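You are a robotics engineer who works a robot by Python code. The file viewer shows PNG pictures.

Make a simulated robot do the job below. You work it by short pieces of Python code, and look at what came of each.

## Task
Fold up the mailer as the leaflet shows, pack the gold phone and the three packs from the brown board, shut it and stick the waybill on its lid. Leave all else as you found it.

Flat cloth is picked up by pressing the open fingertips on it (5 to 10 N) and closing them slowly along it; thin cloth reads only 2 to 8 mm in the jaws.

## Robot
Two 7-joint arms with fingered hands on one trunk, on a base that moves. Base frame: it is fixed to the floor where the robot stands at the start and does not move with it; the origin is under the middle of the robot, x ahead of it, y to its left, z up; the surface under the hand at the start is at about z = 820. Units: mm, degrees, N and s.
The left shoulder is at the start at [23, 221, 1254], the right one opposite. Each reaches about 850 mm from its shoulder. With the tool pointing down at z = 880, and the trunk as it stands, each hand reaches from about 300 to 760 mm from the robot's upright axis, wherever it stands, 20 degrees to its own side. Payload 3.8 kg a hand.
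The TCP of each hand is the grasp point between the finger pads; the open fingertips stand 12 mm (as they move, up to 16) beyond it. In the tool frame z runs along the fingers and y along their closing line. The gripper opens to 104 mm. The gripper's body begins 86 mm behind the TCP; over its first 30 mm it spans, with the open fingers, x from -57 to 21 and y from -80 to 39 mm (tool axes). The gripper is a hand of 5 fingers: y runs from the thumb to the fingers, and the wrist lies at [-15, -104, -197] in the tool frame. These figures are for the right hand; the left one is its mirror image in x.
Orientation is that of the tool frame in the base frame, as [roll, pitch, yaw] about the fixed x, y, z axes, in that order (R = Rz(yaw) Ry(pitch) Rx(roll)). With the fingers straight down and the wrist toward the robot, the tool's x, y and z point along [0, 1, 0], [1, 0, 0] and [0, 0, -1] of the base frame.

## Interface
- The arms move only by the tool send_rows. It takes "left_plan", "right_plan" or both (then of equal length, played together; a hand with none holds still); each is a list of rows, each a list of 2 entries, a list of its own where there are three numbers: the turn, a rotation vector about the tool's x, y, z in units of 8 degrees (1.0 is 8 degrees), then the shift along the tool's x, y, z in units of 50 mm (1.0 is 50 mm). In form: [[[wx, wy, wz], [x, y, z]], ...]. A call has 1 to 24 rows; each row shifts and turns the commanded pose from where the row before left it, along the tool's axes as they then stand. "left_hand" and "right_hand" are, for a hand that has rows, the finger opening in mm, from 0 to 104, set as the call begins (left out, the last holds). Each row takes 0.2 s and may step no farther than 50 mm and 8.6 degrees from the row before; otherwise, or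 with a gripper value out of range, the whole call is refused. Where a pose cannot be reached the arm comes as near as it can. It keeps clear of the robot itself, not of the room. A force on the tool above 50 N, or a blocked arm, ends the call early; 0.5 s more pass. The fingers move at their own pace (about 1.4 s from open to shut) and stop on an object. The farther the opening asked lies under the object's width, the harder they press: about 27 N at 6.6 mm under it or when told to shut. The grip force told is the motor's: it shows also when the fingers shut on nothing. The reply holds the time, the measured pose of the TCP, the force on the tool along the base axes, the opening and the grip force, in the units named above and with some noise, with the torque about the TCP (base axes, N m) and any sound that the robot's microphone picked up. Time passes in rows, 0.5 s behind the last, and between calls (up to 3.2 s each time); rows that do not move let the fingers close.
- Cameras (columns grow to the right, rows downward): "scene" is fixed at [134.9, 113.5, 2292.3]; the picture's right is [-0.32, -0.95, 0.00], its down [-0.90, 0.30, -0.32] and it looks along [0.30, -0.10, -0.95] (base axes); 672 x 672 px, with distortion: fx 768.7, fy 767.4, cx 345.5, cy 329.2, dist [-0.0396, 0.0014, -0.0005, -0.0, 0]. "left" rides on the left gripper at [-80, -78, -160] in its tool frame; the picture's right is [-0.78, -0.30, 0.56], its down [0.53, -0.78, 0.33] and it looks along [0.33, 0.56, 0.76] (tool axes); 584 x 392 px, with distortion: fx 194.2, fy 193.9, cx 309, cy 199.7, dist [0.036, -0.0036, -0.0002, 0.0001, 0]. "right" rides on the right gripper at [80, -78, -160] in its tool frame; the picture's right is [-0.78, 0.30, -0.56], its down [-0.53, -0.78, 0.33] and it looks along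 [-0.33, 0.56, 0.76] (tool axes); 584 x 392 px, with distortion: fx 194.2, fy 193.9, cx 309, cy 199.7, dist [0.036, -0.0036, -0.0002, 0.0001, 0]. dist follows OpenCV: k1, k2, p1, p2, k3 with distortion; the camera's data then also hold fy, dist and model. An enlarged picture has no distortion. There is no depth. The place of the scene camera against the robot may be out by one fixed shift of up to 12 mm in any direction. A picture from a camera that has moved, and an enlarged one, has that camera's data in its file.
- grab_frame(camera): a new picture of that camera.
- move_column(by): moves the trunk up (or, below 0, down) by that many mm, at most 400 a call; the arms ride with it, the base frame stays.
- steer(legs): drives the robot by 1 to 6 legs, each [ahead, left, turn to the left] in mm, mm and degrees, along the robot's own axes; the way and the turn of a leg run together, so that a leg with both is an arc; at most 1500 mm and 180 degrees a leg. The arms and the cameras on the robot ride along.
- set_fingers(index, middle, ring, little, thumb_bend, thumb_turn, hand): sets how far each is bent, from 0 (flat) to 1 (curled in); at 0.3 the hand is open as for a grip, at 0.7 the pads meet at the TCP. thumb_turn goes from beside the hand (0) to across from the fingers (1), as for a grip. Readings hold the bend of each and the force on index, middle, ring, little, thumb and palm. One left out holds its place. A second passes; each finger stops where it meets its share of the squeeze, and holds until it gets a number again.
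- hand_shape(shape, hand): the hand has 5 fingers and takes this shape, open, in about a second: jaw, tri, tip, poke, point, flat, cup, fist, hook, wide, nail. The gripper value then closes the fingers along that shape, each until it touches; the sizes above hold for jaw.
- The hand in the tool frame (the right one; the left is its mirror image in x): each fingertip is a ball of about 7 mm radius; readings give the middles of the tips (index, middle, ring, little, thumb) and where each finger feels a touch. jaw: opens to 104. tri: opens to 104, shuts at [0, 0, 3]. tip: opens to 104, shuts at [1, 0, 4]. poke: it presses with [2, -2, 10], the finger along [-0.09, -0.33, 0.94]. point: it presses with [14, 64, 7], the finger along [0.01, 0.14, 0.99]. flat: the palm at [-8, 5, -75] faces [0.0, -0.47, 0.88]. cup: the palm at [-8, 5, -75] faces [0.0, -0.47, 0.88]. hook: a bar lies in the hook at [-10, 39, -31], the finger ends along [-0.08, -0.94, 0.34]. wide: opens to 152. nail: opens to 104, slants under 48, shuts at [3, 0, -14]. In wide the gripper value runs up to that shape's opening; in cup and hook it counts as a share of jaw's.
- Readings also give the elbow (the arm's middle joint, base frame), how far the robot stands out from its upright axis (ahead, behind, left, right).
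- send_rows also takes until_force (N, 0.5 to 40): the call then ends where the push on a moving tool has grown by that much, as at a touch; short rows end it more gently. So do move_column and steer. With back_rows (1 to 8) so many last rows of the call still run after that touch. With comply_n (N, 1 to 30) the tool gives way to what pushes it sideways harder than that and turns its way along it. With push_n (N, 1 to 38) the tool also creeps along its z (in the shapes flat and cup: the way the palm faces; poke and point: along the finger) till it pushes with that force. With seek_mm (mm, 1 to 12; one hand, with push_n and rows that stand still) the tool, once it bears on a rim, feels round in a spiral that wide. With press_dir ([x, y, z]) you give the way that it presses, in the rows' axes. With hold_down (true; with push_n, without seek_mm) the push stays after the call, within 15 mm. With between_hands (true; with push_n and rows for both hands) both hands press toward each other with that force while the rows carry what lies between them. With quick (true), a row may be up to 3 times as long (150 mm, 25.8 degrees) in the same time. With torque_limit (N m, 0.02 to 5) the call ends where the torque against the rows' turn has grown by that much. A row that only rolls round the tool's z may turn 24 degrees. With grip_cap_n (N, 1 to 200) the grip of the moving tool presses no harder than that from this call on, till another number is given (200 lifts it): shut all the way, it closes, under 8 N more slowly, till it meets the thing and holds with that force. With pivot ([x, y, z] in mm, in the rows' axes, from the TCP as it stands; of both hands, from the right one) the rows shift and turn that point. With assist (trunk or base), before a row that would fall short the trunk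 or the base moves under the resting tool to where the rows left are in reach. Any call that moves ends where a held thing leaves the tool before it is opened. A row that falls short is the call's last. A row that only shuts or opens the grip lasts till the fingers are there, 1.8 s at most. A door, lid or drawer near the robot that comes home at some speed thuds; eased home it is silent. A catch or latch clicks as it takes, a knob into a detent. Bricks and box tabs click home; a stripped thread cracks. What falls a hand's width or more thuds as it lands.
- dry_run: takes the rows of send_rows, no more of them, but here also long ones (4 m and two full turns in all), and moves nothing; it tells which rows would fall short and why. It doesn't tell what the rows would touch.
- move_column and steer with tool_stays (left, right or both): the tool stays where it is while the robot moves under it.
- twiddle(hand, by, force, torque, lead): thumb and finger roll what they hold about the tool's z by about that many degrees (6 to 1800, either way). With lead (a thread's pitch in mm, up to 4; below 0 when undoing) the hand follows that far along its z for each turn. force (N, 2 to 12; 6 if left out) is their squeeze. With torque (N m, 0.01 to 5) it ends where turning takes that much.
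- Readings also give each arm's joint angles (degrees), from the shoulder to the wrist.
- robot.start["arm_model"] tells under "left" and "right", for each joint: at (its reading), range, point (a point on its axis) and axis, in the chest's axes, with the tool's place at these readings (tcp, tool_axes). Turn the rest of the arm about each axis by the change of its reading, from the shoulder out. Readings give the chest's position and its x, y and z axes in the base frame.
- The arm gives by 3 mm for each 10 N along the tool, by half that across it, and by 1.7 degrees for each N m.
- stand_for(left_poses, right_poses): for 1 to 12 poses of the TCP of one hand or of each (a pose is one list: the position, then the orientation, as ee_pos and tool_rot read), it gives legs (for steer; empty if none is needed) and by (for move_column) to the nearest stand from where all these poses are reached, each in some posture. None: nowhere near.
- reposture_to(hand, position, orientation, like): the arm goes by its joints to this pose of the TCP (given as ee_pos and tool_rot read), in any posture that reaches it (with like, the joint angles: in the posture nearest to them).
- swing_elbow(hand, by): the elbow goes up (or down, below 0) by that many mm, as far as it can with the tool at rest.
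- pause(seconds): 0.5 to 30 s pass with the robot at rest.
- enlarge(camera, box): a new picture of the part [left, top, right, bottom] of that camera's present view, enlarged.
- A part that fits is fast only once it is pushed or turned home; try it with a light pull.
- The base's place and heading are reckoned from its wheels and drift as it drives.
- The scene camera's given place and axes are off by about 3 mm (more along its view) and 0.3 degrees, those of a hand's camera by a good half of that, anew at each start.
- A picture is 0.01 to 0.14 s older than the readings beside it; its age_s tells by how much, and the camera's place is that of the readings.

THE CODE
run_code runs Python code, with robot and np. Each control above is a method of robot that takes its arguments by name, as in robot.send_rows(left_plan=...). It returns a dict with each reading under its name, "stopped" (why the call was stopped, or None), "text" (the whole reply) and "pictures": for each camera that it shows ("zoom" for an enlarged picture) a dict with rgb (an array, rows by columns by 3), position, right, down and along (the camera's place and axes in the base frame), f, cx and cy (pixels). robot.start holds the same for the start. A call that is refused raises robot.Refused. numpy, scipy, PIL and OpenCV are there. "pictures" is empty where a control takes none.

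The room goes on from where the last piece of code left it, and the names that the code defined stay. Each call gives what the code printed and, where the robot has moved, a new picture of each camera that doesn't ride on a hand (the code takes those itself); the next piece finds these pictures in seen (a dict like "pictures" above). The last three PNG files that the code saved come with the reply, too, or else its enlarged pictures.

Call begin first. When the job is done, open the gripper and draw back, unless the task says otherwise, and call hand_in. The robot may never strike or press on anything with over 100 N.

Request:
begin()

```text
The code runs in /workdir/runs/start0.
time_s: 0.0
left_ee_pos: [323.8, 394.4, 1082.7]
left_tool_rot: [-180.0, 0.0, 90.1]
left_ft_force: [0.3, -0.4, 0.7]
left_moment: [0.0, 0.0, -0.02]
left_finger_gap: 103.8
left_gripper_force: 0.1
left_shape: jaw
left_bend: [0.3, 0.3, 0.3, 0.3, 0.3, 0.97]
left_finger forces: [0.0, 0.1, 0.0, 0.0, 0.1, 0.0]
left_fingertips: [[-6.5, 58.7, 3.2], [11.3, 59.6, 4.2], [28.0, 60.2, 0.1], [42.8, 56.2, -18.7], [-0.7, -59.6, 2.1]]
left_joint angles: [-11.4, 39.0, 46.2, 139.4, 58.7, -101.9, 6.7]
left_elbow: [-8.2, 421.5, 1043.1]
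right_ee_pos: [429.1, -18.0, 1056.4]
right_tool_rot: [-179.9, 0.0, 90.1]
right_ft_force: [-0.5, 0.7, 0.2]
right_moment: [-0.03, 0.01, 0.02]
right_finger_gap: 103.5
right_gripper_force: 0.0
right_shape: jaw
right_bend: [0.3, 0.3, 0.3, 0.3, 0.3, 0.97]
right_finger forces: [0.1, 0.1, 0.0, 0.0, 0.0, 0.1]
right_fingertips: [[5.8, 58.0, 2.3], [-11.4, 58.9, 4.3], [-28.3, 59.4, 0.5], [-42.9, 56.4, -19.5], [0.1, -58.5, 1.6]]
right_joint angles: [33.5, 2.6, -36.7, 121.6, -1.8, -115.1, 36.0]
right_elbow: [194.8, -214.8, 1014.1]
trunk travel left (down, up): [-326.0, 130.0]
robot x, y, heading: [0.5, -1.1, 0.2]
stands out: [506.0, 329.0, 490.0, 295.0]
chest position: [-16.0, 0.7, 1255.2]
chest axes: [[0.9989, 0.0, -0.0463], [0.0, 1.0, -0.0001], [0.0463, 0.0001, 0.9989]]
at 0 s; pictures: scene
```

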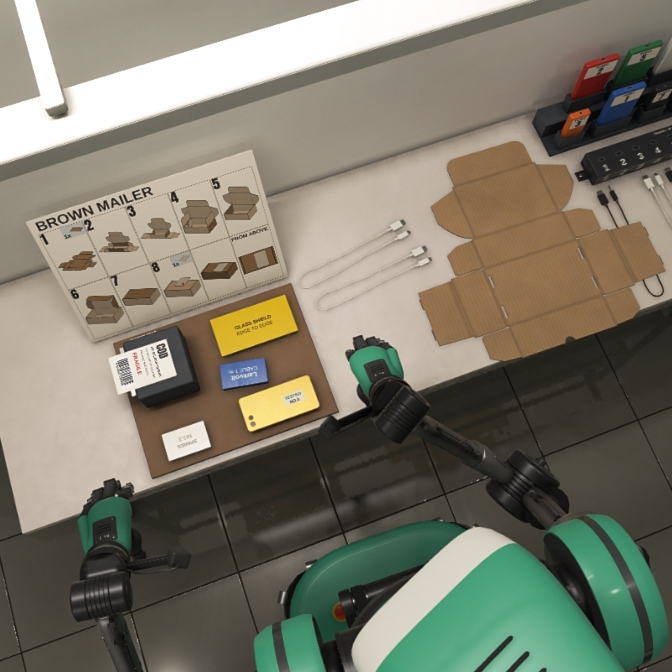

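```python
from PIL import Image
def sv(p,name):
    Image.fromarray(np.asarray(p['rgb']).astype(np.uint8)).save(name)
for nm,box in [('leaf1',[20,150,160,290]),('leaf2',[150,140,300,290]),('leaf3',[60,230,200,350])]:
    r=robot.enlarge(camera='scene',box=box)
    p=r['pictures']['zoom']; print(p['rgb'].shape); sv(p,nm+'.png')
print(robot.start.keys()); print(robot.start['arm_model'])
print({k:v for k,v in robot.start['pictures']['scene'].items() if k!='rgb'})
```

```text
(672, 672, 3)
(672, 672, 3)
(672, 672, 3)
dict_keys(['stopped', 'text', 'time_s', 'left_ee_pos', 'left_tool_rot', 'left_ft_force', 'left_moment', 'left_finger_gap', 'left_gripper_force', 'left_shape', 'left_bend', 'left_finger forces', 'left_fingertips', 'left_joint angles', 'left_elbow', 'right_ee_pos', 'right_tool_rot', 'right_ft_force', 'right_moment', 'right_finger_gap', 'right_gripper_force', 'right_shape', 'right_bend', 'right_finger forces', 'right_fingertips', 'right_joint angles', 'right_elbow', 'trunk travel left (down, up)', 'robot x, y, heading', 'stands out', 'chest position', 'chest axes', 'pictures', 'arm_model'])
{'left': {'at': [-11.42, 39.02, 46.23, 139.43, 58.67, -101.94, 6.66], 'range': [[-66.0, 170.0], [-23.0, 147.0], [-147.0, 147.0], [2.0, 144.0], [-164.0, 164.0], [-115.0, 115.0], [-172.0, 172.0]], 'point': [[39.8, 151.9, 0.3], [39.8, 221.0, 0.3], [26.4, 276.1, -66.4], [17.7, 421.4, -213.0], [96.6, 434.2, -138.9], [234.1, 408.9, 34.9], [269.2, 408.9, -7.4]], 'axis': [[0.0, -1.0, -0.0001], [0.9802, 0.0, -0.1978], [0.1537, -0.6297, 0.7615], [0.6217, -0.5374, -0.5698], [-0.6162, 0.1135, -0.7793], [-0.0898, -0.9932, -0.0737], [-0.6381, 0.0005, 0.77]], 'slides': [False, False, False, False, False, False, False], 'tcp': [347.5, 393.8, -157.3], 'tool_axes': [[0.0004, 1.0, -0.0003], [0.9989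, -0.0004, 0.0462], [0.0462, -0.0003, -0.9989]]}, 'right': {'at': [33.45, 2.61, -36.7, 121.59, -1.78, -115.06, 36.0], 'range': [[-66.0, 170.0], [-23.0, 147.0], [-147.0, 147.0], [2.0, 144.0], [-164.0, 164.0], [-115.0, 115.0], [-172.0, 172.0]], 'point': [[39.8, -152.2, 0.2], [39.8, -221.2, 0.2], [88.1, -225.2, -72.8], [220.9, -216.9, -230.7], [276.2, -152.9, -161.9], [341.8, -34.1, 15.1], [376.9, -34.1, -27.2]], 'axis': [[0.0, -1.0, -0.0001], [-0.8343, 0.0001, -0.5514], [0.5508, -0.0455, -0.8334], [0.4785, -0.8009, 0.3599], [0.2939, 0.5324, 0.7938], [0.4526, -0.8091, 0.375], [0.6381, 0.0001, -0.7699]], 'slides': [False, False, False, False, False, False, False], 'tcp': [455.3, -19.1, -177.1], 'tool_axes': [[0.0, 1.0, 0.0001], [0.9989, 0.0, 0.0463], [0.0463, 0.0001, -0.9989]]}}
{'position': array([ 134.9,  113.5, 2292.3]), 'right': array([-0.315 , -0.9491,  0.    ]), 'down': array([-0.8994,  0.2986, -0.3193]), 'along': array([ 0.303 , -0.1006, -0.9477]), 'f': 768.7, 'cx': 345.5, 'cy': 329.2, 'fy': 767.4, 'dist': array([-0.0396,  0.0014, -0.0005, -0.    ,  0.    ]), 'model': 'radial', 'age_s': 0.047}
at 0 s; pictures: leaf1.png, leaf2.png, leaf3.png
```

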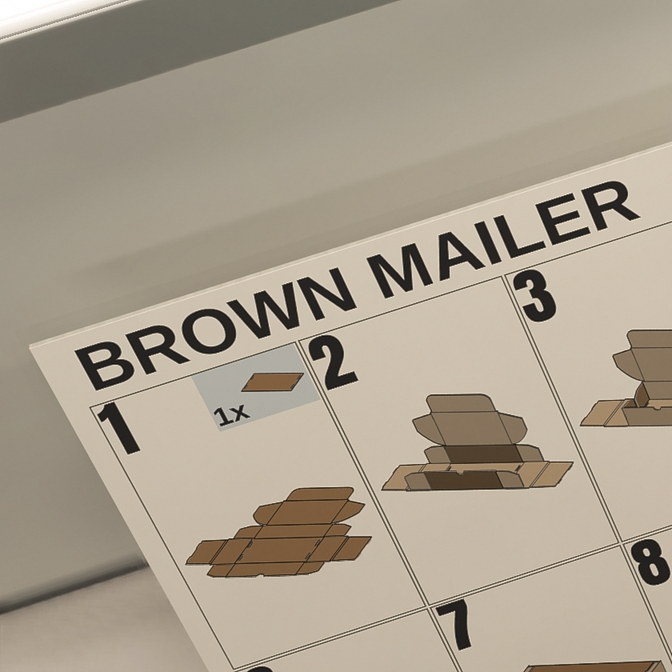

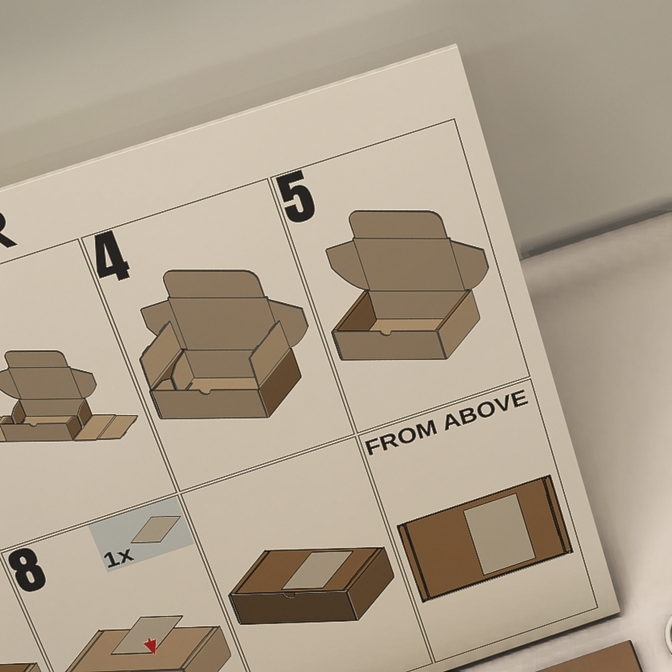

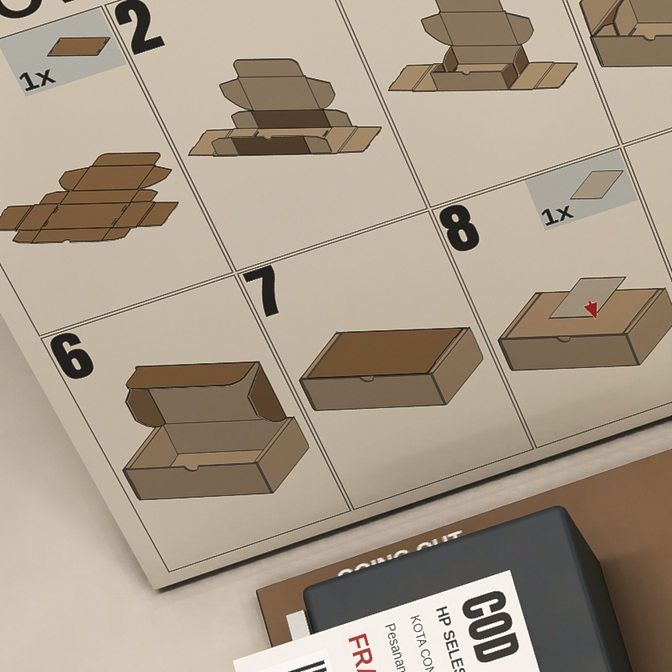

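```python
for nm,box in [('mailer',[405,120,672,387]),('board',[95,265,345,515]),('mid',[280,180,480,380])]:
    r=robot.enlarge(camera='scene',box=box)
    p=r['pictures']['zoom']; sv(p,nm+'.png')
    print({k:v for k,v in p.items() if k!='rgb'})
```

```text
{'position': array([ 134.9,  113.5, 2292.3]), 'right': array([-0.315 , -0.9491,  0.    ]), 'down': array([-0.8994,  0.2986, -0.3193]), 'along': array([ 0.303 , -0.1006, -0.9477]), 'f': 1911.5, 'cx': -148.2, 'cy': 526.2, 'age_s': 0.047}
{'position': array([ 134.9,  113.5, 2292.3]), 'right': array([-0.315 , -0.9491,  0.    ]), 'down': array([-0.8994,  0.2986, -0.3193]), 'along': array([ 0.303 , -0.1006, -0.9477]), 'f': 2049.5, 'cx': 672.8, 'cy': 172.1, 'age_s': 0.047}
{'position': array([ 134.9,  113.5, 2292.3]), 'right': array([-0.315 , -0.9491,  0.    ]), 'down': array([-0.8994,  0.2986, -0.3193]), 'along': array([ 0.303 , -0.1006, -0.9477]), 'f': 2573.0, 'cx': 220.1, 'cy': 501.3, 'age_s': 0.047}
at 0 s; pictures: mailer.png, board.png, mid.png
```

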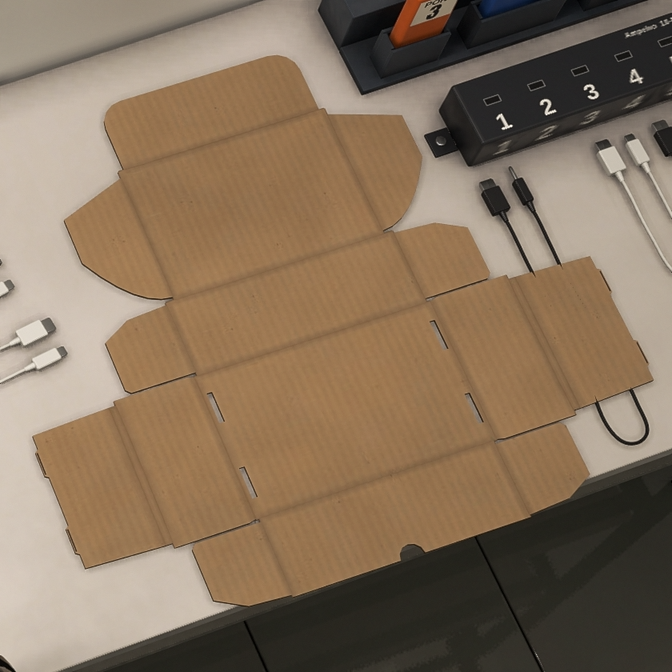

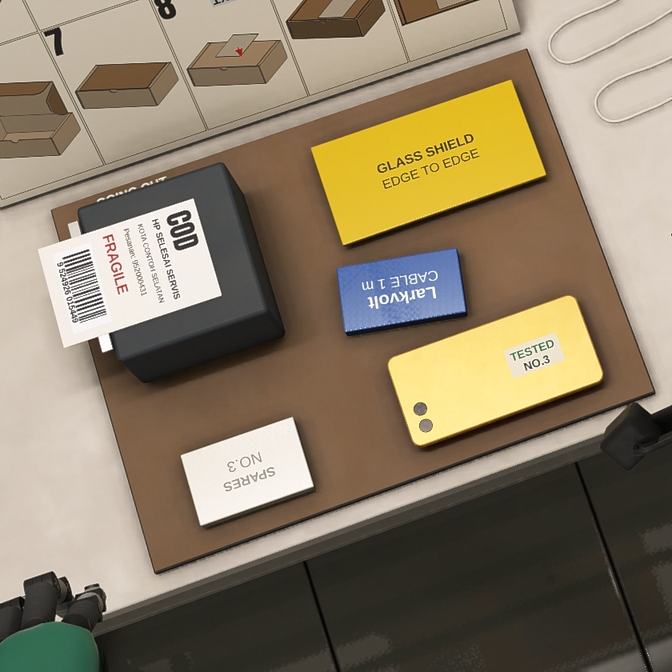

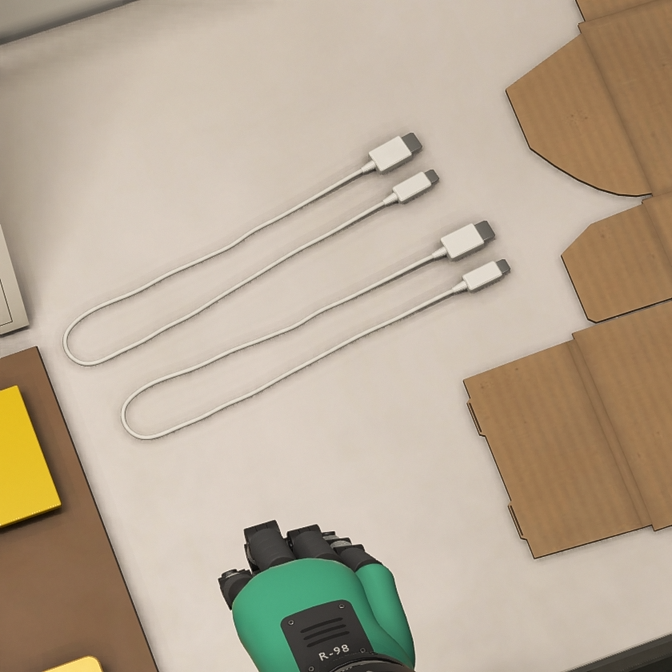

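```python
import cv2, json
from scipy.spatial.transform import Rotation as Ro
from PIL import ImageDraw
np.set_printoptions(precision=1,suppress=True)
def camR(p):
    R=np.array([p['right'],p['down'],p['along']],float)
    u,s,vt=np.linalg.svd(R); return u@vt
def Kd(p):
    K=np.array([[p['f'],0,p['cx']],[0,p.get('fy',p['f']),p['cy']],[0,0,1.]])
    d=np.array(p.get('dist',np.zeros(5)),float)
    return K,d
def proj(p,P):
    P=np.atleast_2d(np.array(P,float)); K,d=Kd(p)
    Q=(P-np.array(p['position']))@camR(p).T
    x=Q[:,0]/Q[:,2]; y=Q[:,1]/Q[:,2]; r2=x*x+y*y
    k=1+d[0]*r2+d[1]*r2**2+d[4]*r2**3
    xd=x*k+2*d[2]*x*y+d[3]*(r2+2*x*x); yd=y*k+d[2]*(r2+2*y*y)+2*d[3]*x*y
    uv=np.stack([K[0,0]*xd+K[0,2],K[1,1]*yd+K[1,2]],1)
    uv[Q[:,2]<=1]=-1e4
    return uv
def ray(p,uv):
    K,d=Kd(p)
    n=cv2.undistortPoints(np.array(uv,float).reshape(-1,1,2),K,d).reshape(-1,2)
    v=np.c_[n,np.ones(len(n))]@camR(p)
    return v/np.linalg.norm(v,axis=1)[:,None]
def onz(p,uv,z):
    v=ray(p,uv); o=np.array(p['position'],float)
    return o+v*((z-o[2])/v[:,2])[:,None]
def tri(obs):
    A=np.zeros((3,3)); b=np.zeros(3)
    for p,uv in obs:
        v=ray(p,uv)[0]; M=np.eye(3)-np.outer(v,v); A+=M; b+=M@np.array(p['position'])
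    X=np.linalg.solve(A,b)
    return X,[float(np.linalg.norm(np.cross(X-np.array(p['position']),ray(p,uv)[0]))) for p,uv in obs]
def top(p,xr,yr,z,s=2.0,name=None,grid=50):
    # image: up=+x, left=+y
    H=int((xr[1]-xr[0])*s); W=int((yr[1]-yr[0])*s)
    X=xr[1]-np.arange(H)/s; Y=yr[1]-np.arange(W)/s
    XX,YY=np.meshgrid(X,Y,indexing='ij')
    uv=proj(p,np.c_[XX.ravel(),YY.ravel(),np.full(XX.size,z)]).astype(np.float32)
    im=cv2.remap(np.asarray(p['rgb']).astype(np.uint8),uv[:,0].reshape(H,W),uv[:,1].reshape(H,W),cv2.INTER_CUBIC)
    I=Image.fromarray(im); D=ImageDraw.Draw(I,'RGBA')
    if grid:
        for x in range(int(np.ceil(xr[0]/grid))*grid,int(xr[1])+1,grid):
            D.line([(0,(xr[1]-x)*s),(W,(xr[1]-x)*s)],fill=(0,0,255,50)); D.text((2,(xr[1]-x)*s),str(x),fill=(255,0,0,255))
        for y in range(int(np.ceil(yr[0]/grid))*grid,int(yr[1])+1,grid):
            D.line([((yr[1]-y)*s,0),((yr[1]-y)*s,H)],fill=(0,0,255,50)); D.text(((yr[1]-y)*s+2,2),str(y),fill=(255,0,0,255))
    if name: I.save(name)
    return im
def zoom(cam,box,name=None):
    p=robot.enlarge(camera=cam,box=[int(b) for b in box])['pictures']['zoom']
    if name: sv(p,name)
    return p
def grab(cam,name=None,sc=1):
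    p=robot.grab_frame(camera=cam)['pictures'][cam]
    if name:
        I=Image.fromarray(np.asarray(p['rgb']).astype(np.uint8))
        if sc!=1: I=I.resize((int(I.width*sc),int(I.height*sc)),Image.BICUBIC)
        I.save(name)
    return p
S0=robot.start['pictures']['scene']
top(S0,(250,900),(-750,600),820,s=1.0,name='top0.png',grid=100)
pm=zoom('scene',[405,120,672,387])
top(pm,(320,800),(-680,-100),822,s=2.0,name='top1.png')
```

```text
at 0 s; pictures: top0.png, top1.png
```

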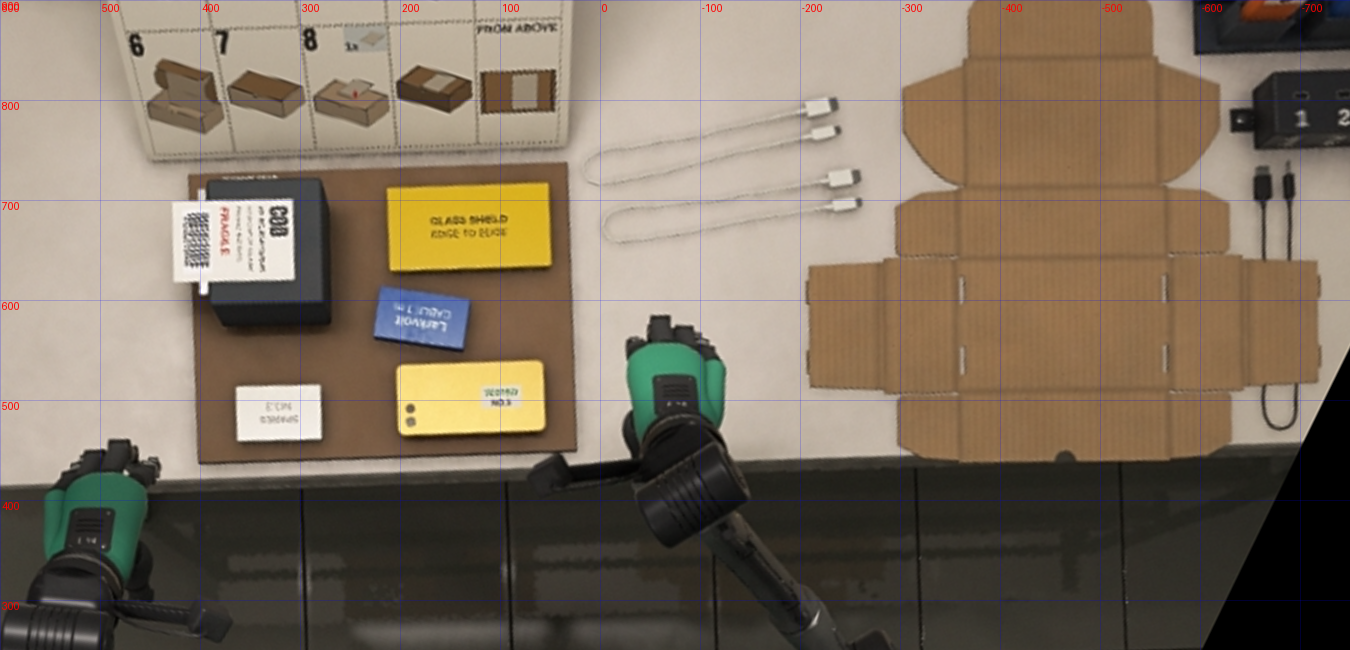

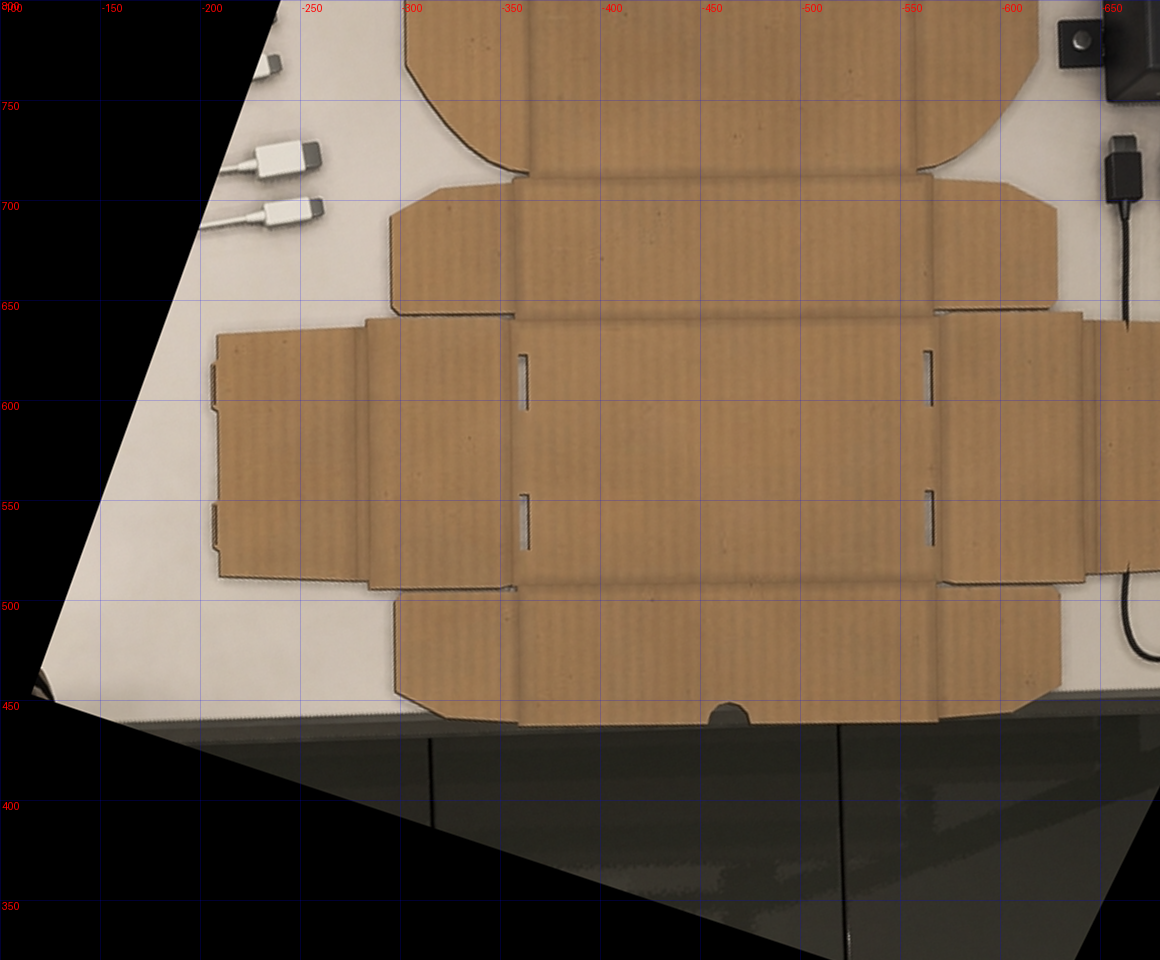

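```python
boxes={'1':(78,260),'2':(118,243),'3':(160,229),'4':(199,215),'5':(241,203),'6':(104,309),'7':(141,296),'8':(182,283),'9':(219,270),'10':(258,259)}
ims=[]
for k,(u,v) in boxes.items():
    p=zoom('scene',[u-26,v-26,u+26,v+26]); ims.append(np.asarray(p['rgb']).astype(np.uint8))
Image.fromarray(np.vstack([np.hstack(ims[1:3]),np.hstack(ims[3:5])])).save('l1.png')
Image.fromarray(np.vstack([np.hstack(ims[5:7]),np.hstack([ims[7],ims[9]])])).save('l2.png')
pl=zoom('scene',[405,120,672,387])
top(pl,(420,940),(-740,-190),822,s=2.4,name='top1.png',grid=20)
```

```text
at 0 s; pictures: l1.png, l2.png, top1.png
```

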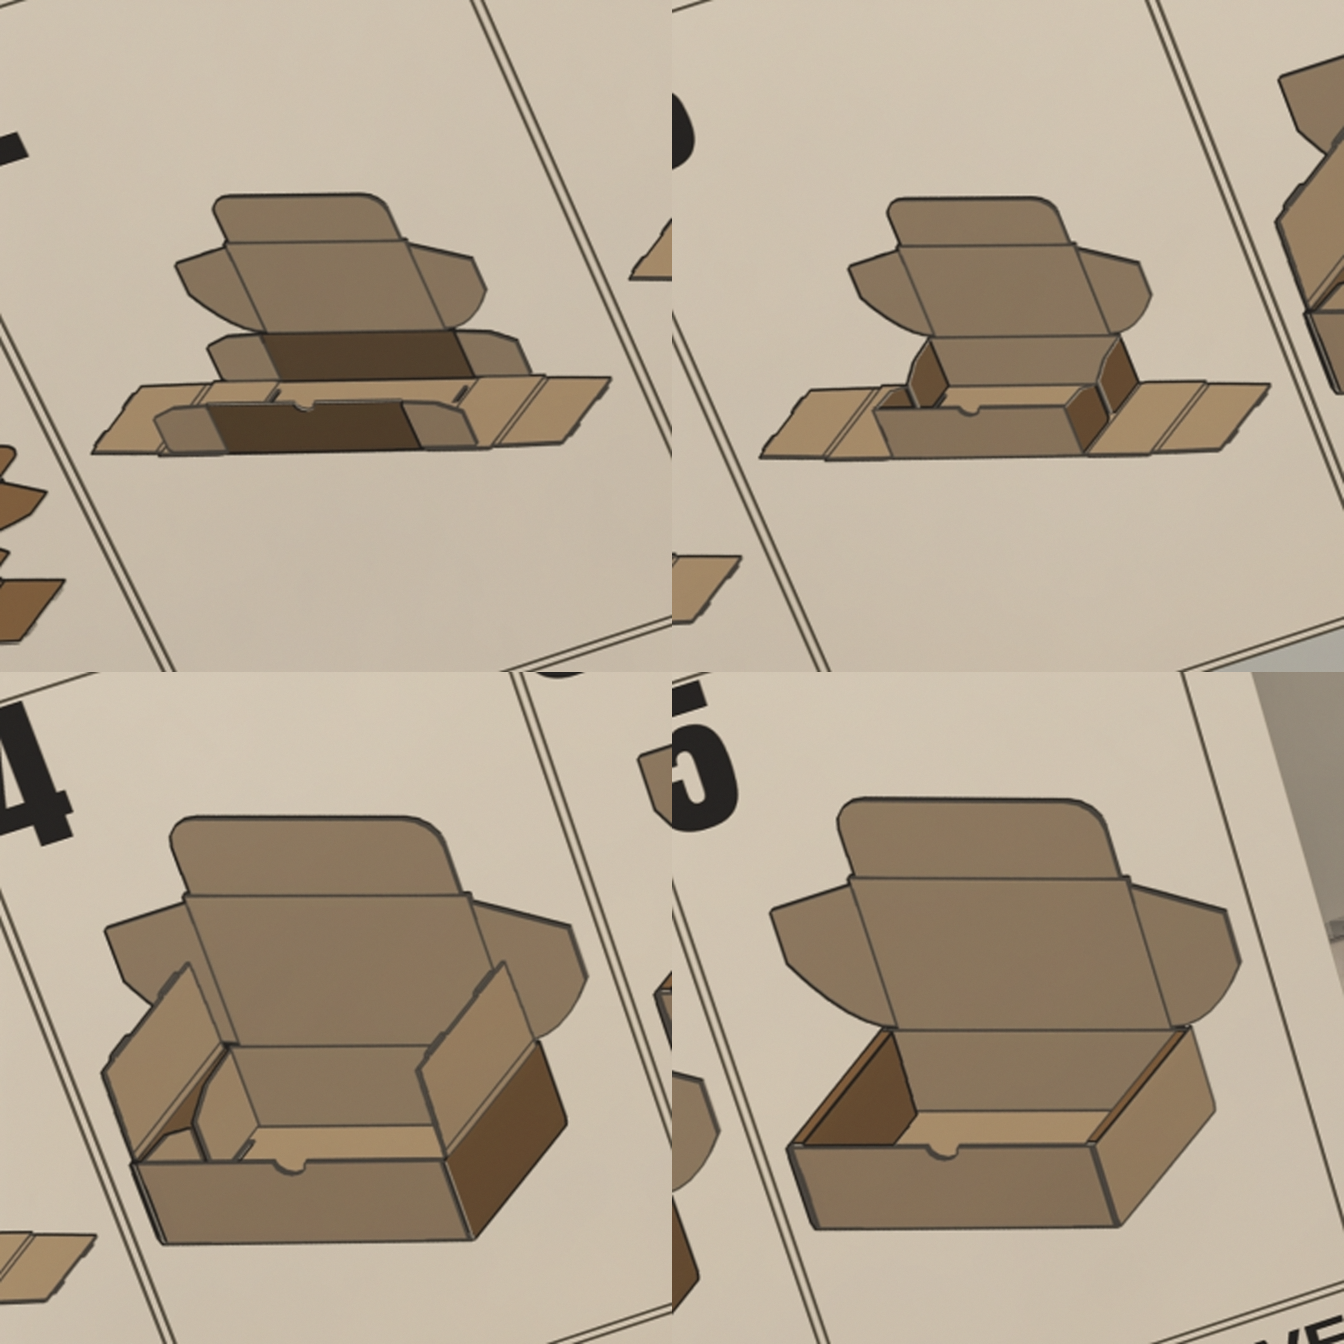

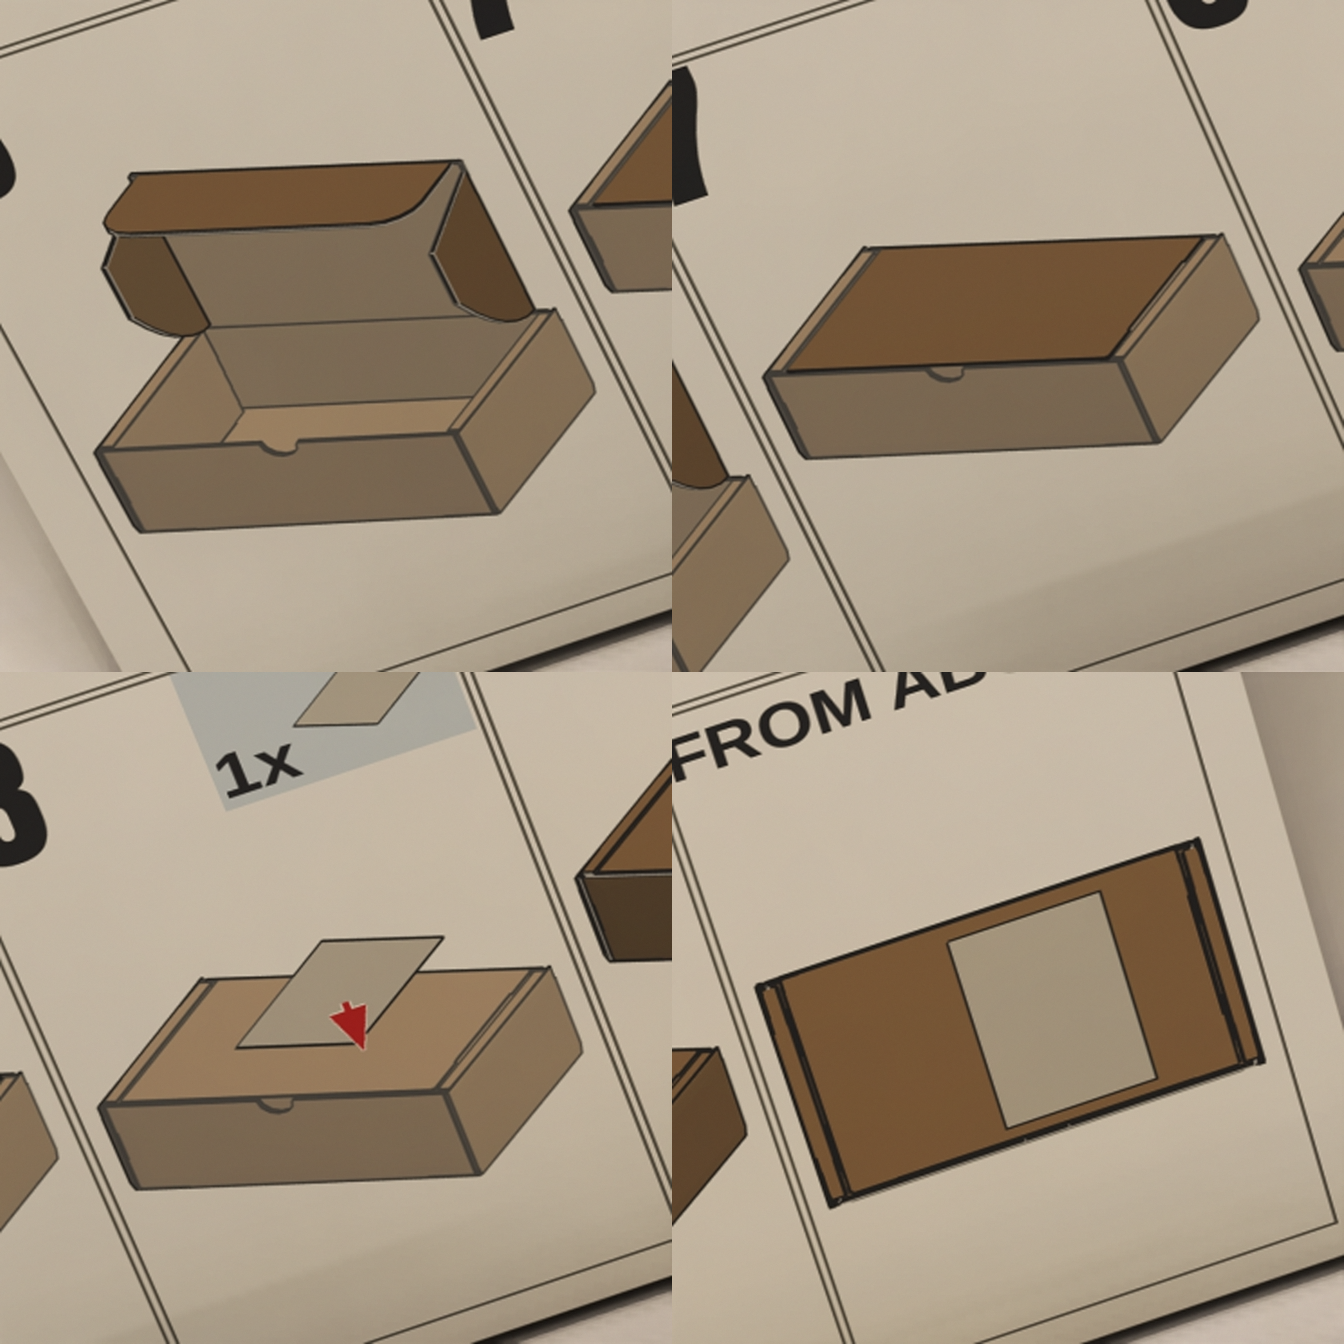

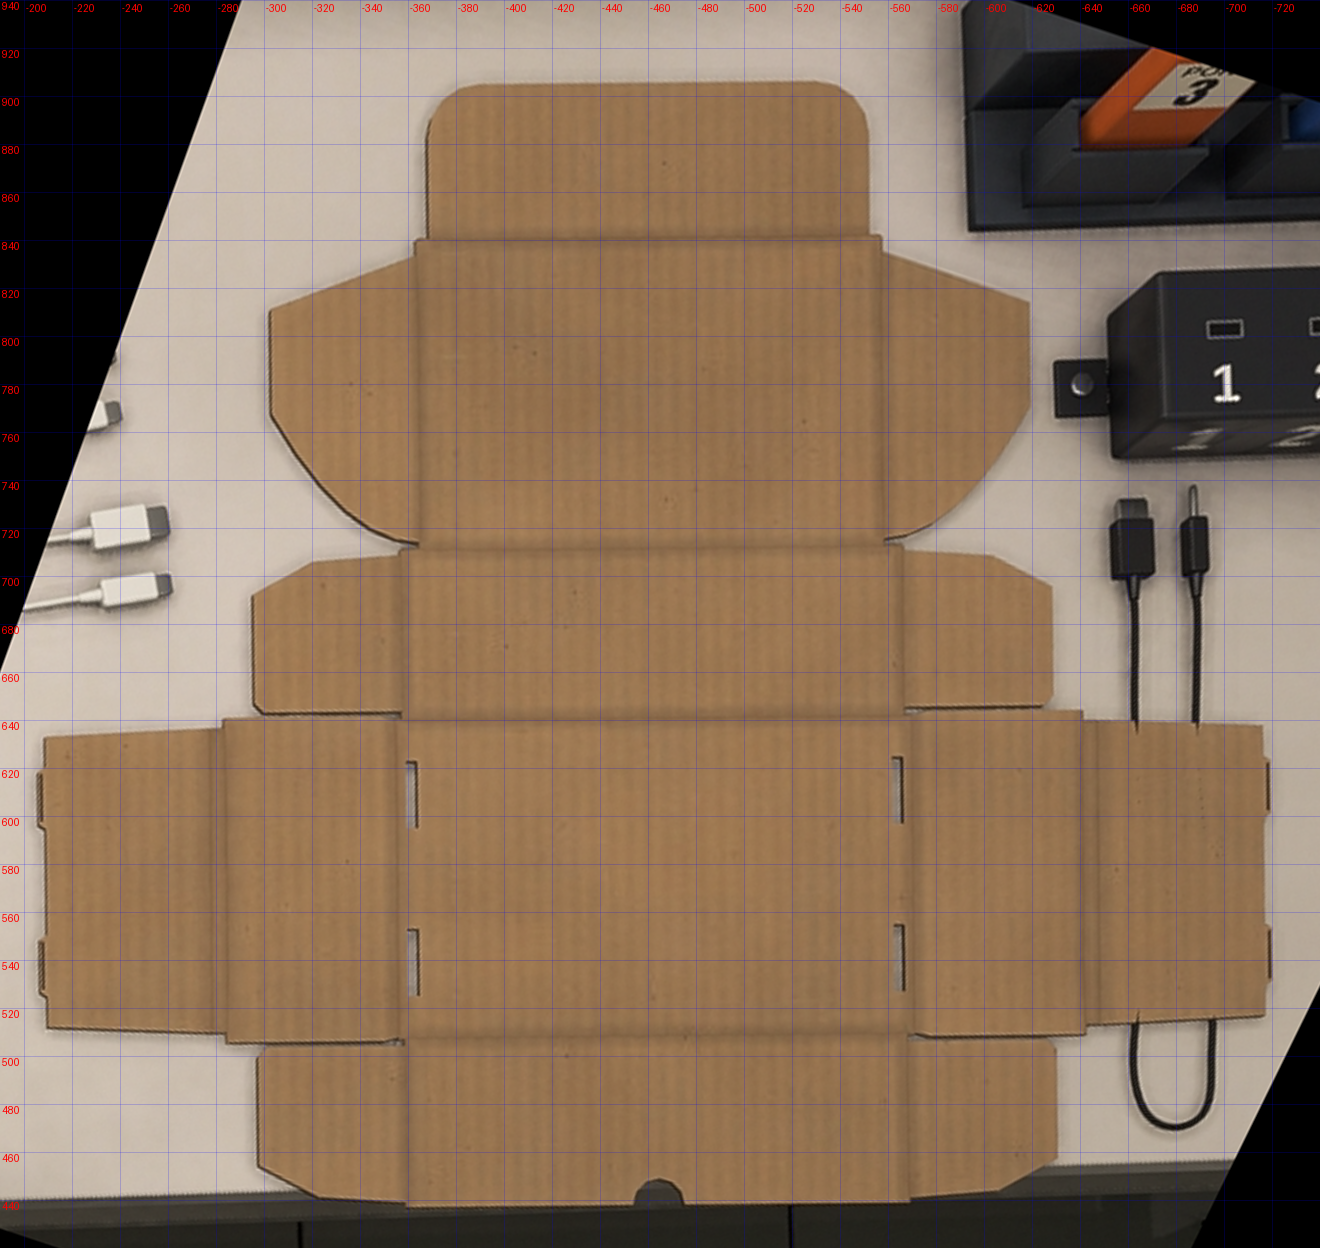

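```python
import time
ST={'r':robot.start}
HN={'L':'left','R':'right'}
def rpy2R(e): return Ro.from_euler('xyz',e,degrees=True).as_matrix()
def R2rpy(R): return Ro.from_matrix(R).as_euler('xyz',degrees=True)
def rot(ax,deg):
    ax={'x':[1,0,0],'y':[0,1,0],'z':[0,0,1]}.get(ax,ax) if isinstance(ax,str) else ax
    ax=np.array(ax,float); return Ro.from_rotvec(ax/np.linalg.norm(ax)*np.radians(deg)).as_matrix()
RD=np.array([[0,1,0],[1,0,0],[0,0,-1.]]).T
def meas(h):
    r=ST['r']; return np.array(r[HN[h]+'_ee_pos'],float),rpy2R(r[HN[h]+'_tool_rot'])
def upd(r):
    d=dict(ST['r']); d.update(r); ST['r']=d; return r
def tips(h):
    p,R=meas(h); return p+np.array(ST['r'][HN[h]+'_fingertips'],float)@R.T
def F(h): return np.array(ST['r'][HN[h]+'_ft_force'],float)
def show(hs='LR'):
    r=ST['r']
    for h in hs:
        n=HN[h]
        print(h,'p',np.array(r[n+'_ee_pos']),'rpy',np.array(r[n+'_tool_rot']),'F',F(h),'gap',r[n+'_finger_gap'],'ff',r[n+'_finger forces'],'q',np.round(r[n+'_joint angles']).astype(int).tolist())
r=upd(robot.steer(legs=[[0,-460,0]]))
print(r['text'])
print(r.keys())
```

```text
time_s: 6.4
left_ee_pos: [325.5, 95.6, 1082.0]
left_tool_rot: [-180.0, 0.0, 90.0]
left_ft_force: [0.1, 0.1, 0.1]
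left_moment: [-0.01, -0.02, -0.02]
left_finger_gap: 103.8
left_gripper_force: 0.1
left_shape: jaw
left_bend: [0.3, 0.3, 0.3, 0.3, 0.3, 0.97]
left_finger forces: [0.0, 0.1, 0.1, 0.0, 0.0, 0.1]
left_fingertips: [[-6.5, 58.7, 3.2], [11.3, 59.6, 4.2], [28.0, 60.2, 0.1], [42.8, 56.2, -18.7], [-0.7, -59.6, 2.1]]
left_joint angles: [-11.4, 39.0, 46.2, 139.4, 58.7, -101.9, 6.7]
left_elbow: [-6.9, 120.4, 1040.8]
right_ee_pos: [430.9, -317.4, 1057.0]
right_tool_rot: [-179.9, 0.0, 90.0]
right_ft_force: [-0.9, 0.0, -0.4]
right_moment: [0.02, 0.01, 0.0]
right_finger_gap: 103.5
right_gripper_force: 0.0
right_shape: jaw
right_bend: [0.3, 0.3, 0.3, 0.3, 0.3, 0.97]
right_finger forces: [0.0, 0.0, 0.1, 0.0, 0.1, 0.0]
right_fingertips: [[5.8, 58.0, 2.3], [-11.4, 58.9, 4.3], [-28.3, 59.4, 0.5], [-42.9, 56.4, -19.5], [0.1, -58.5, 1.6]]
right_joint angles: [33.5, 2.6, -36.7, 121.6, -1.8, -115.1, 36.0]
right_elbow: [195.6, -517.3, 1014.4]
trunk travel left (down, up): [-326.0, 130.0]
robot x, y, heading: [0.9, -295.5, -0.1]
stands out: [506.0, 329.0, 490.0, 324.0]
chest position: [-14.6, -299.2, 1255.7]
chest axes: [[0.9989, -0.0011, -0.0463], [0.0011, 1.0, -0.0001], [0.0463, 0.0001, 0.9989]]
stops so far: 1
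stopped in leg 1: the robot was blocked (the scanner: something stands in the base's way); the commanded pose is now the measured one
dict_keys(['stopped', 'text', 'time_s', 'left_ee_pos', 'left_tool_rot', 'left_ft_force', 'left_moment', 'left_finger_gap', 'left_gripper_force', 'left_shape', 'left_bend', 'left_finger forces', 'left_fingertips', 'left_joint angles', 'left_elbow', 'right_ee_pos', 'right_tool_rot', 'right_ft_force', 'right_moment', 'right_finger_gap', 'right_gripper_force', 'right_shape', 'right_bend', 'right_finger forces', 'right_fingertips', 'right_joint angles', 'right_elbow', 'trunk travel left (down, up)', 'robot x, y, heading', 'stands out', 'chest position', 'chest axes', 'stops so far', 'stopped in leg 1', 'pictures'])
at 6 s; pictures: scene
```

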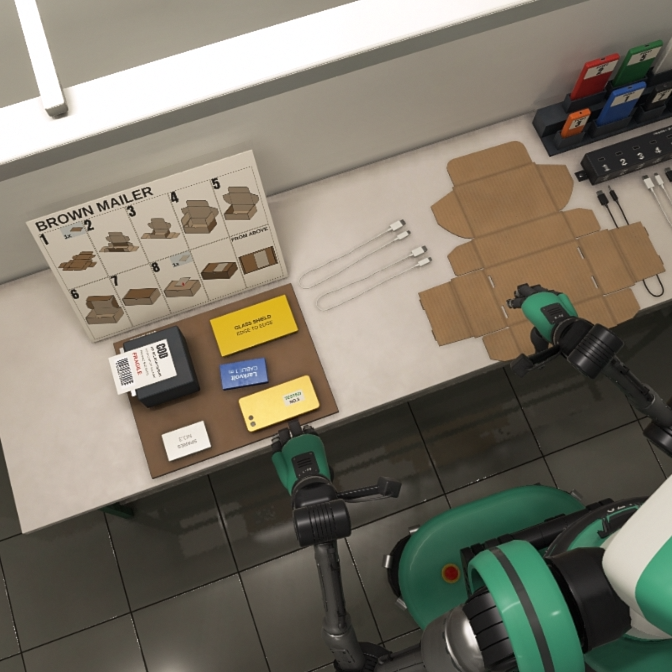

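```python
CMD={h:meas(h) for h in 'LR'}
def sync(hs='LR'):
    for h in hs: CMD[h]=meas(h)
def interp(a,b,t):
    rv=Ro.from_matrix(a[1].T@b[1]).as_rotvec()
    return a[0]+(b[0]-a[0])*t, a[1]@Ro.from_rotvec(rv*t).as_matrix()
def dist(a,b):
    return np.linalg.norm(b[0]-a[0]), np.degrees(np.linalg.norm(Ro.from_matrix(a[1].T@b[1]).as_rotvec()))
def mkrow(a,b):
    rv=np.degrees(Ro.from_matrix(a[1].T@b[1]).as_rotvec())/8
    sh=a[1].T@(b[0]-a[0])/50
    return [[float(x) for x in rv],[float(x) for x in sh]]
def path(wL=None,wR=None,v=30,w=7):
    W={h:x for h,x in (('L',wL),('R',wR)) if x is not None}
    W={h:[(np.array(p,float),np.array(R,float)) for p,R in x] for h,x in W.items()}
    n=max(len(x) for x in W.values())
    for h in W: W[h]=W[h]+[W[h][-1]]*(n-len(W[h]))
    out={h:[] for h in W}; cur={h:CMD[h] for h in W}
    for i in range(n):
        k=1
        for h in W:
            d,a=dist(cur[h],W[h][i]); k=max(k,int(np.ceil(d/v-1e-6)),int(np.ceil(a/w-1e-6)))
        for h in W:
            out[h]+=[interp(cur[h],W[h][i],(j+1)/k) for j in range(k)]; cur[h]=W[h][i]
    return out
LOG=[]
def play(P,gl=None,gr=None,chunk=24,verbose=True,**kw):
    n=len(next(iter(P.values()))); r=None
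    for s in range(0,n,chunk):
        args=dict(kw)
        for h in P:
            seq=[CMD[h]]+P[h][s:s+chunk]
            args[HN[h]+'_plan']=[mkrow(seq[i],seq[i+1]) for i in range(len(seq)-1)]
        if gl is not None and 'L' in P: args['left_hand']=gl
        if gr is not None and 'R' in P: args['right_hand']=gr
        r=upd(robot.send_rows(**args))
        for h in P: CMD[h]=P[h][min(s+chunk,n)-1]
        extra=[l for l in r['text'].split('\n') if not l.startswith(('left_','right_','time_s','trunk tr','robot x','stands','chest','stops so'))]
        if extra and verbose: print('  >>',' | '.join(extra))
        if r['stopped'] or 'commanded pose is now' in r['text']:
            sync(''.join(P.keys())); return r
        if 'push_n' in kw or 'comply_n' in kw: sync(''.join(P.keys()))
    return r
def go(L=None,R=None,v=30,w=7,**kw):
    if L is not None and not isinstance(L,list): L=[L]
    if R is not None and not isinstance(R,list): R=[R]
    return play(path(L,R,v,w),**kw)
def dry(L=None,R=None):
    args={}
    for h,W in (('L',L),('R',R)):
        if W is None: continue
        if not isinstance(W,list): W=[W]
        seq=[CMD[h]]+[(np.array(p,float),R_) for p,R_ in W]
        args[HN[h]+'_plan']=[mkrow(seq[i],seq[i+1]) for i in range(len(seq)-1)]
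    r=robot.dry_run(**args); return r['text']
pR=grab('right','r.png',2); pL=grab('left','l.png',2)
print(dry(R=([400,-600,1060],rot('z',-70)@RD)))
```

```text
every row is in reach
right fingertips at the last pose, as now bent (base frame): [[426.0, -653.0, 1057.0], [410.0, -660.0, 1056.0], [394.0, -666.0, 1060.0], [379.0, -669.0, 1079.0], [380.0, -546.0, 1058.0]]
at 6 s; pictures: scene, r.png, l.png
```

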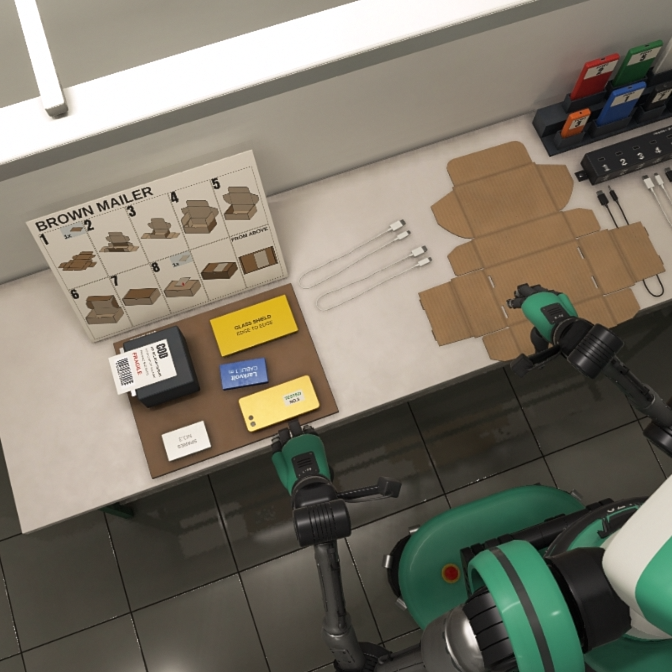

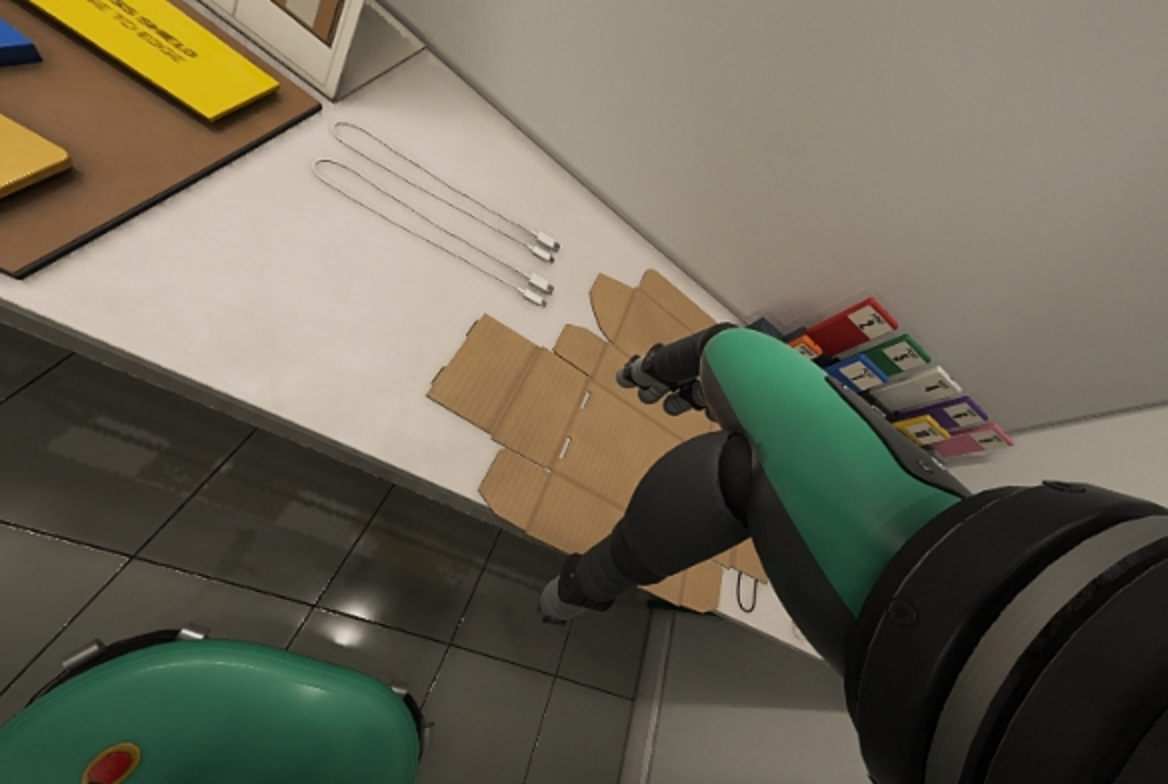

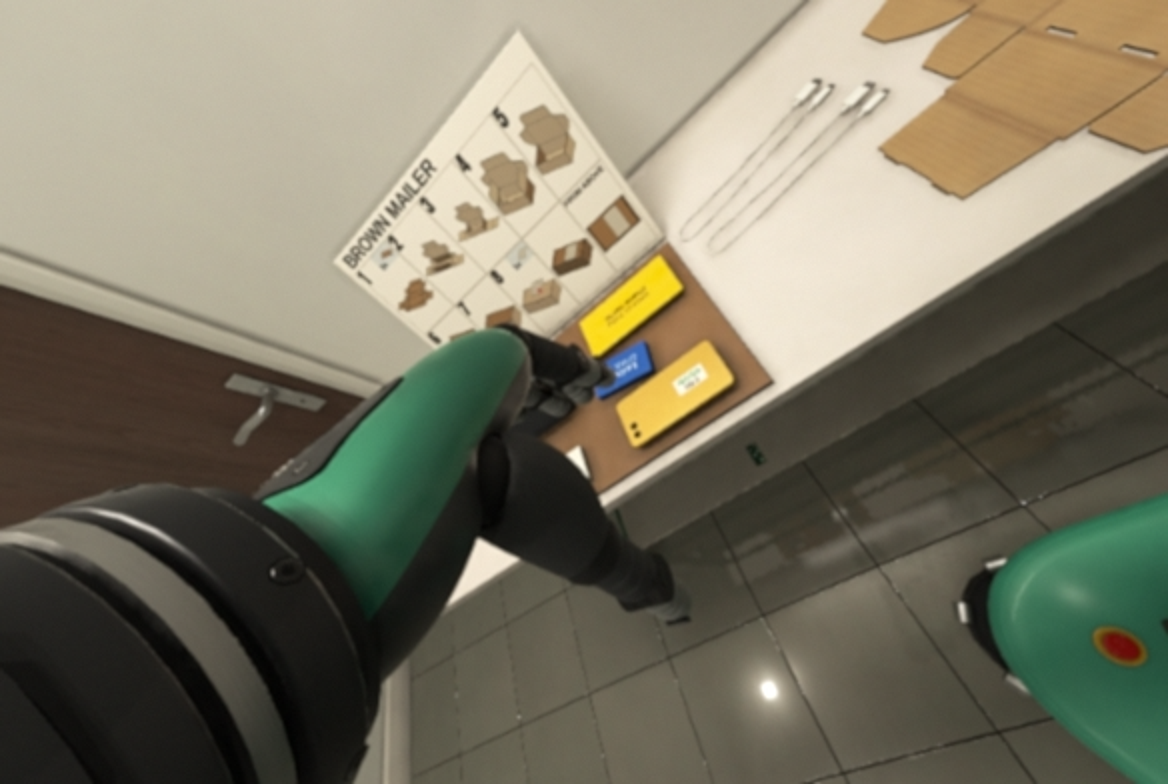

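```python
r=go(R=([380,-560,1100],rot('z',-50)@RD),v=40,w=8)
show('R'); print(CMD['R'][0],R2rpy(CMD['R'][1]))
pR=grab('right','r.png',2)
```

```text
>> right joints allow a turn about the tool's z of: [70.0, -270.0]
R p [ 381.8 -561.1 1099.7] rpy [-179.9   -0.1   40. ] F [ 0.7 -0.2  0.4] gap 103.7 ff [0.0, 0.1, 0.0, 0.0, 0.0, 0.0] q [124, 68, -113, 137, 69, -102, 114]
[ 380. -560. 1100.] [180.   0.  40.]
at 11 s; pictures: scene, r.png
```

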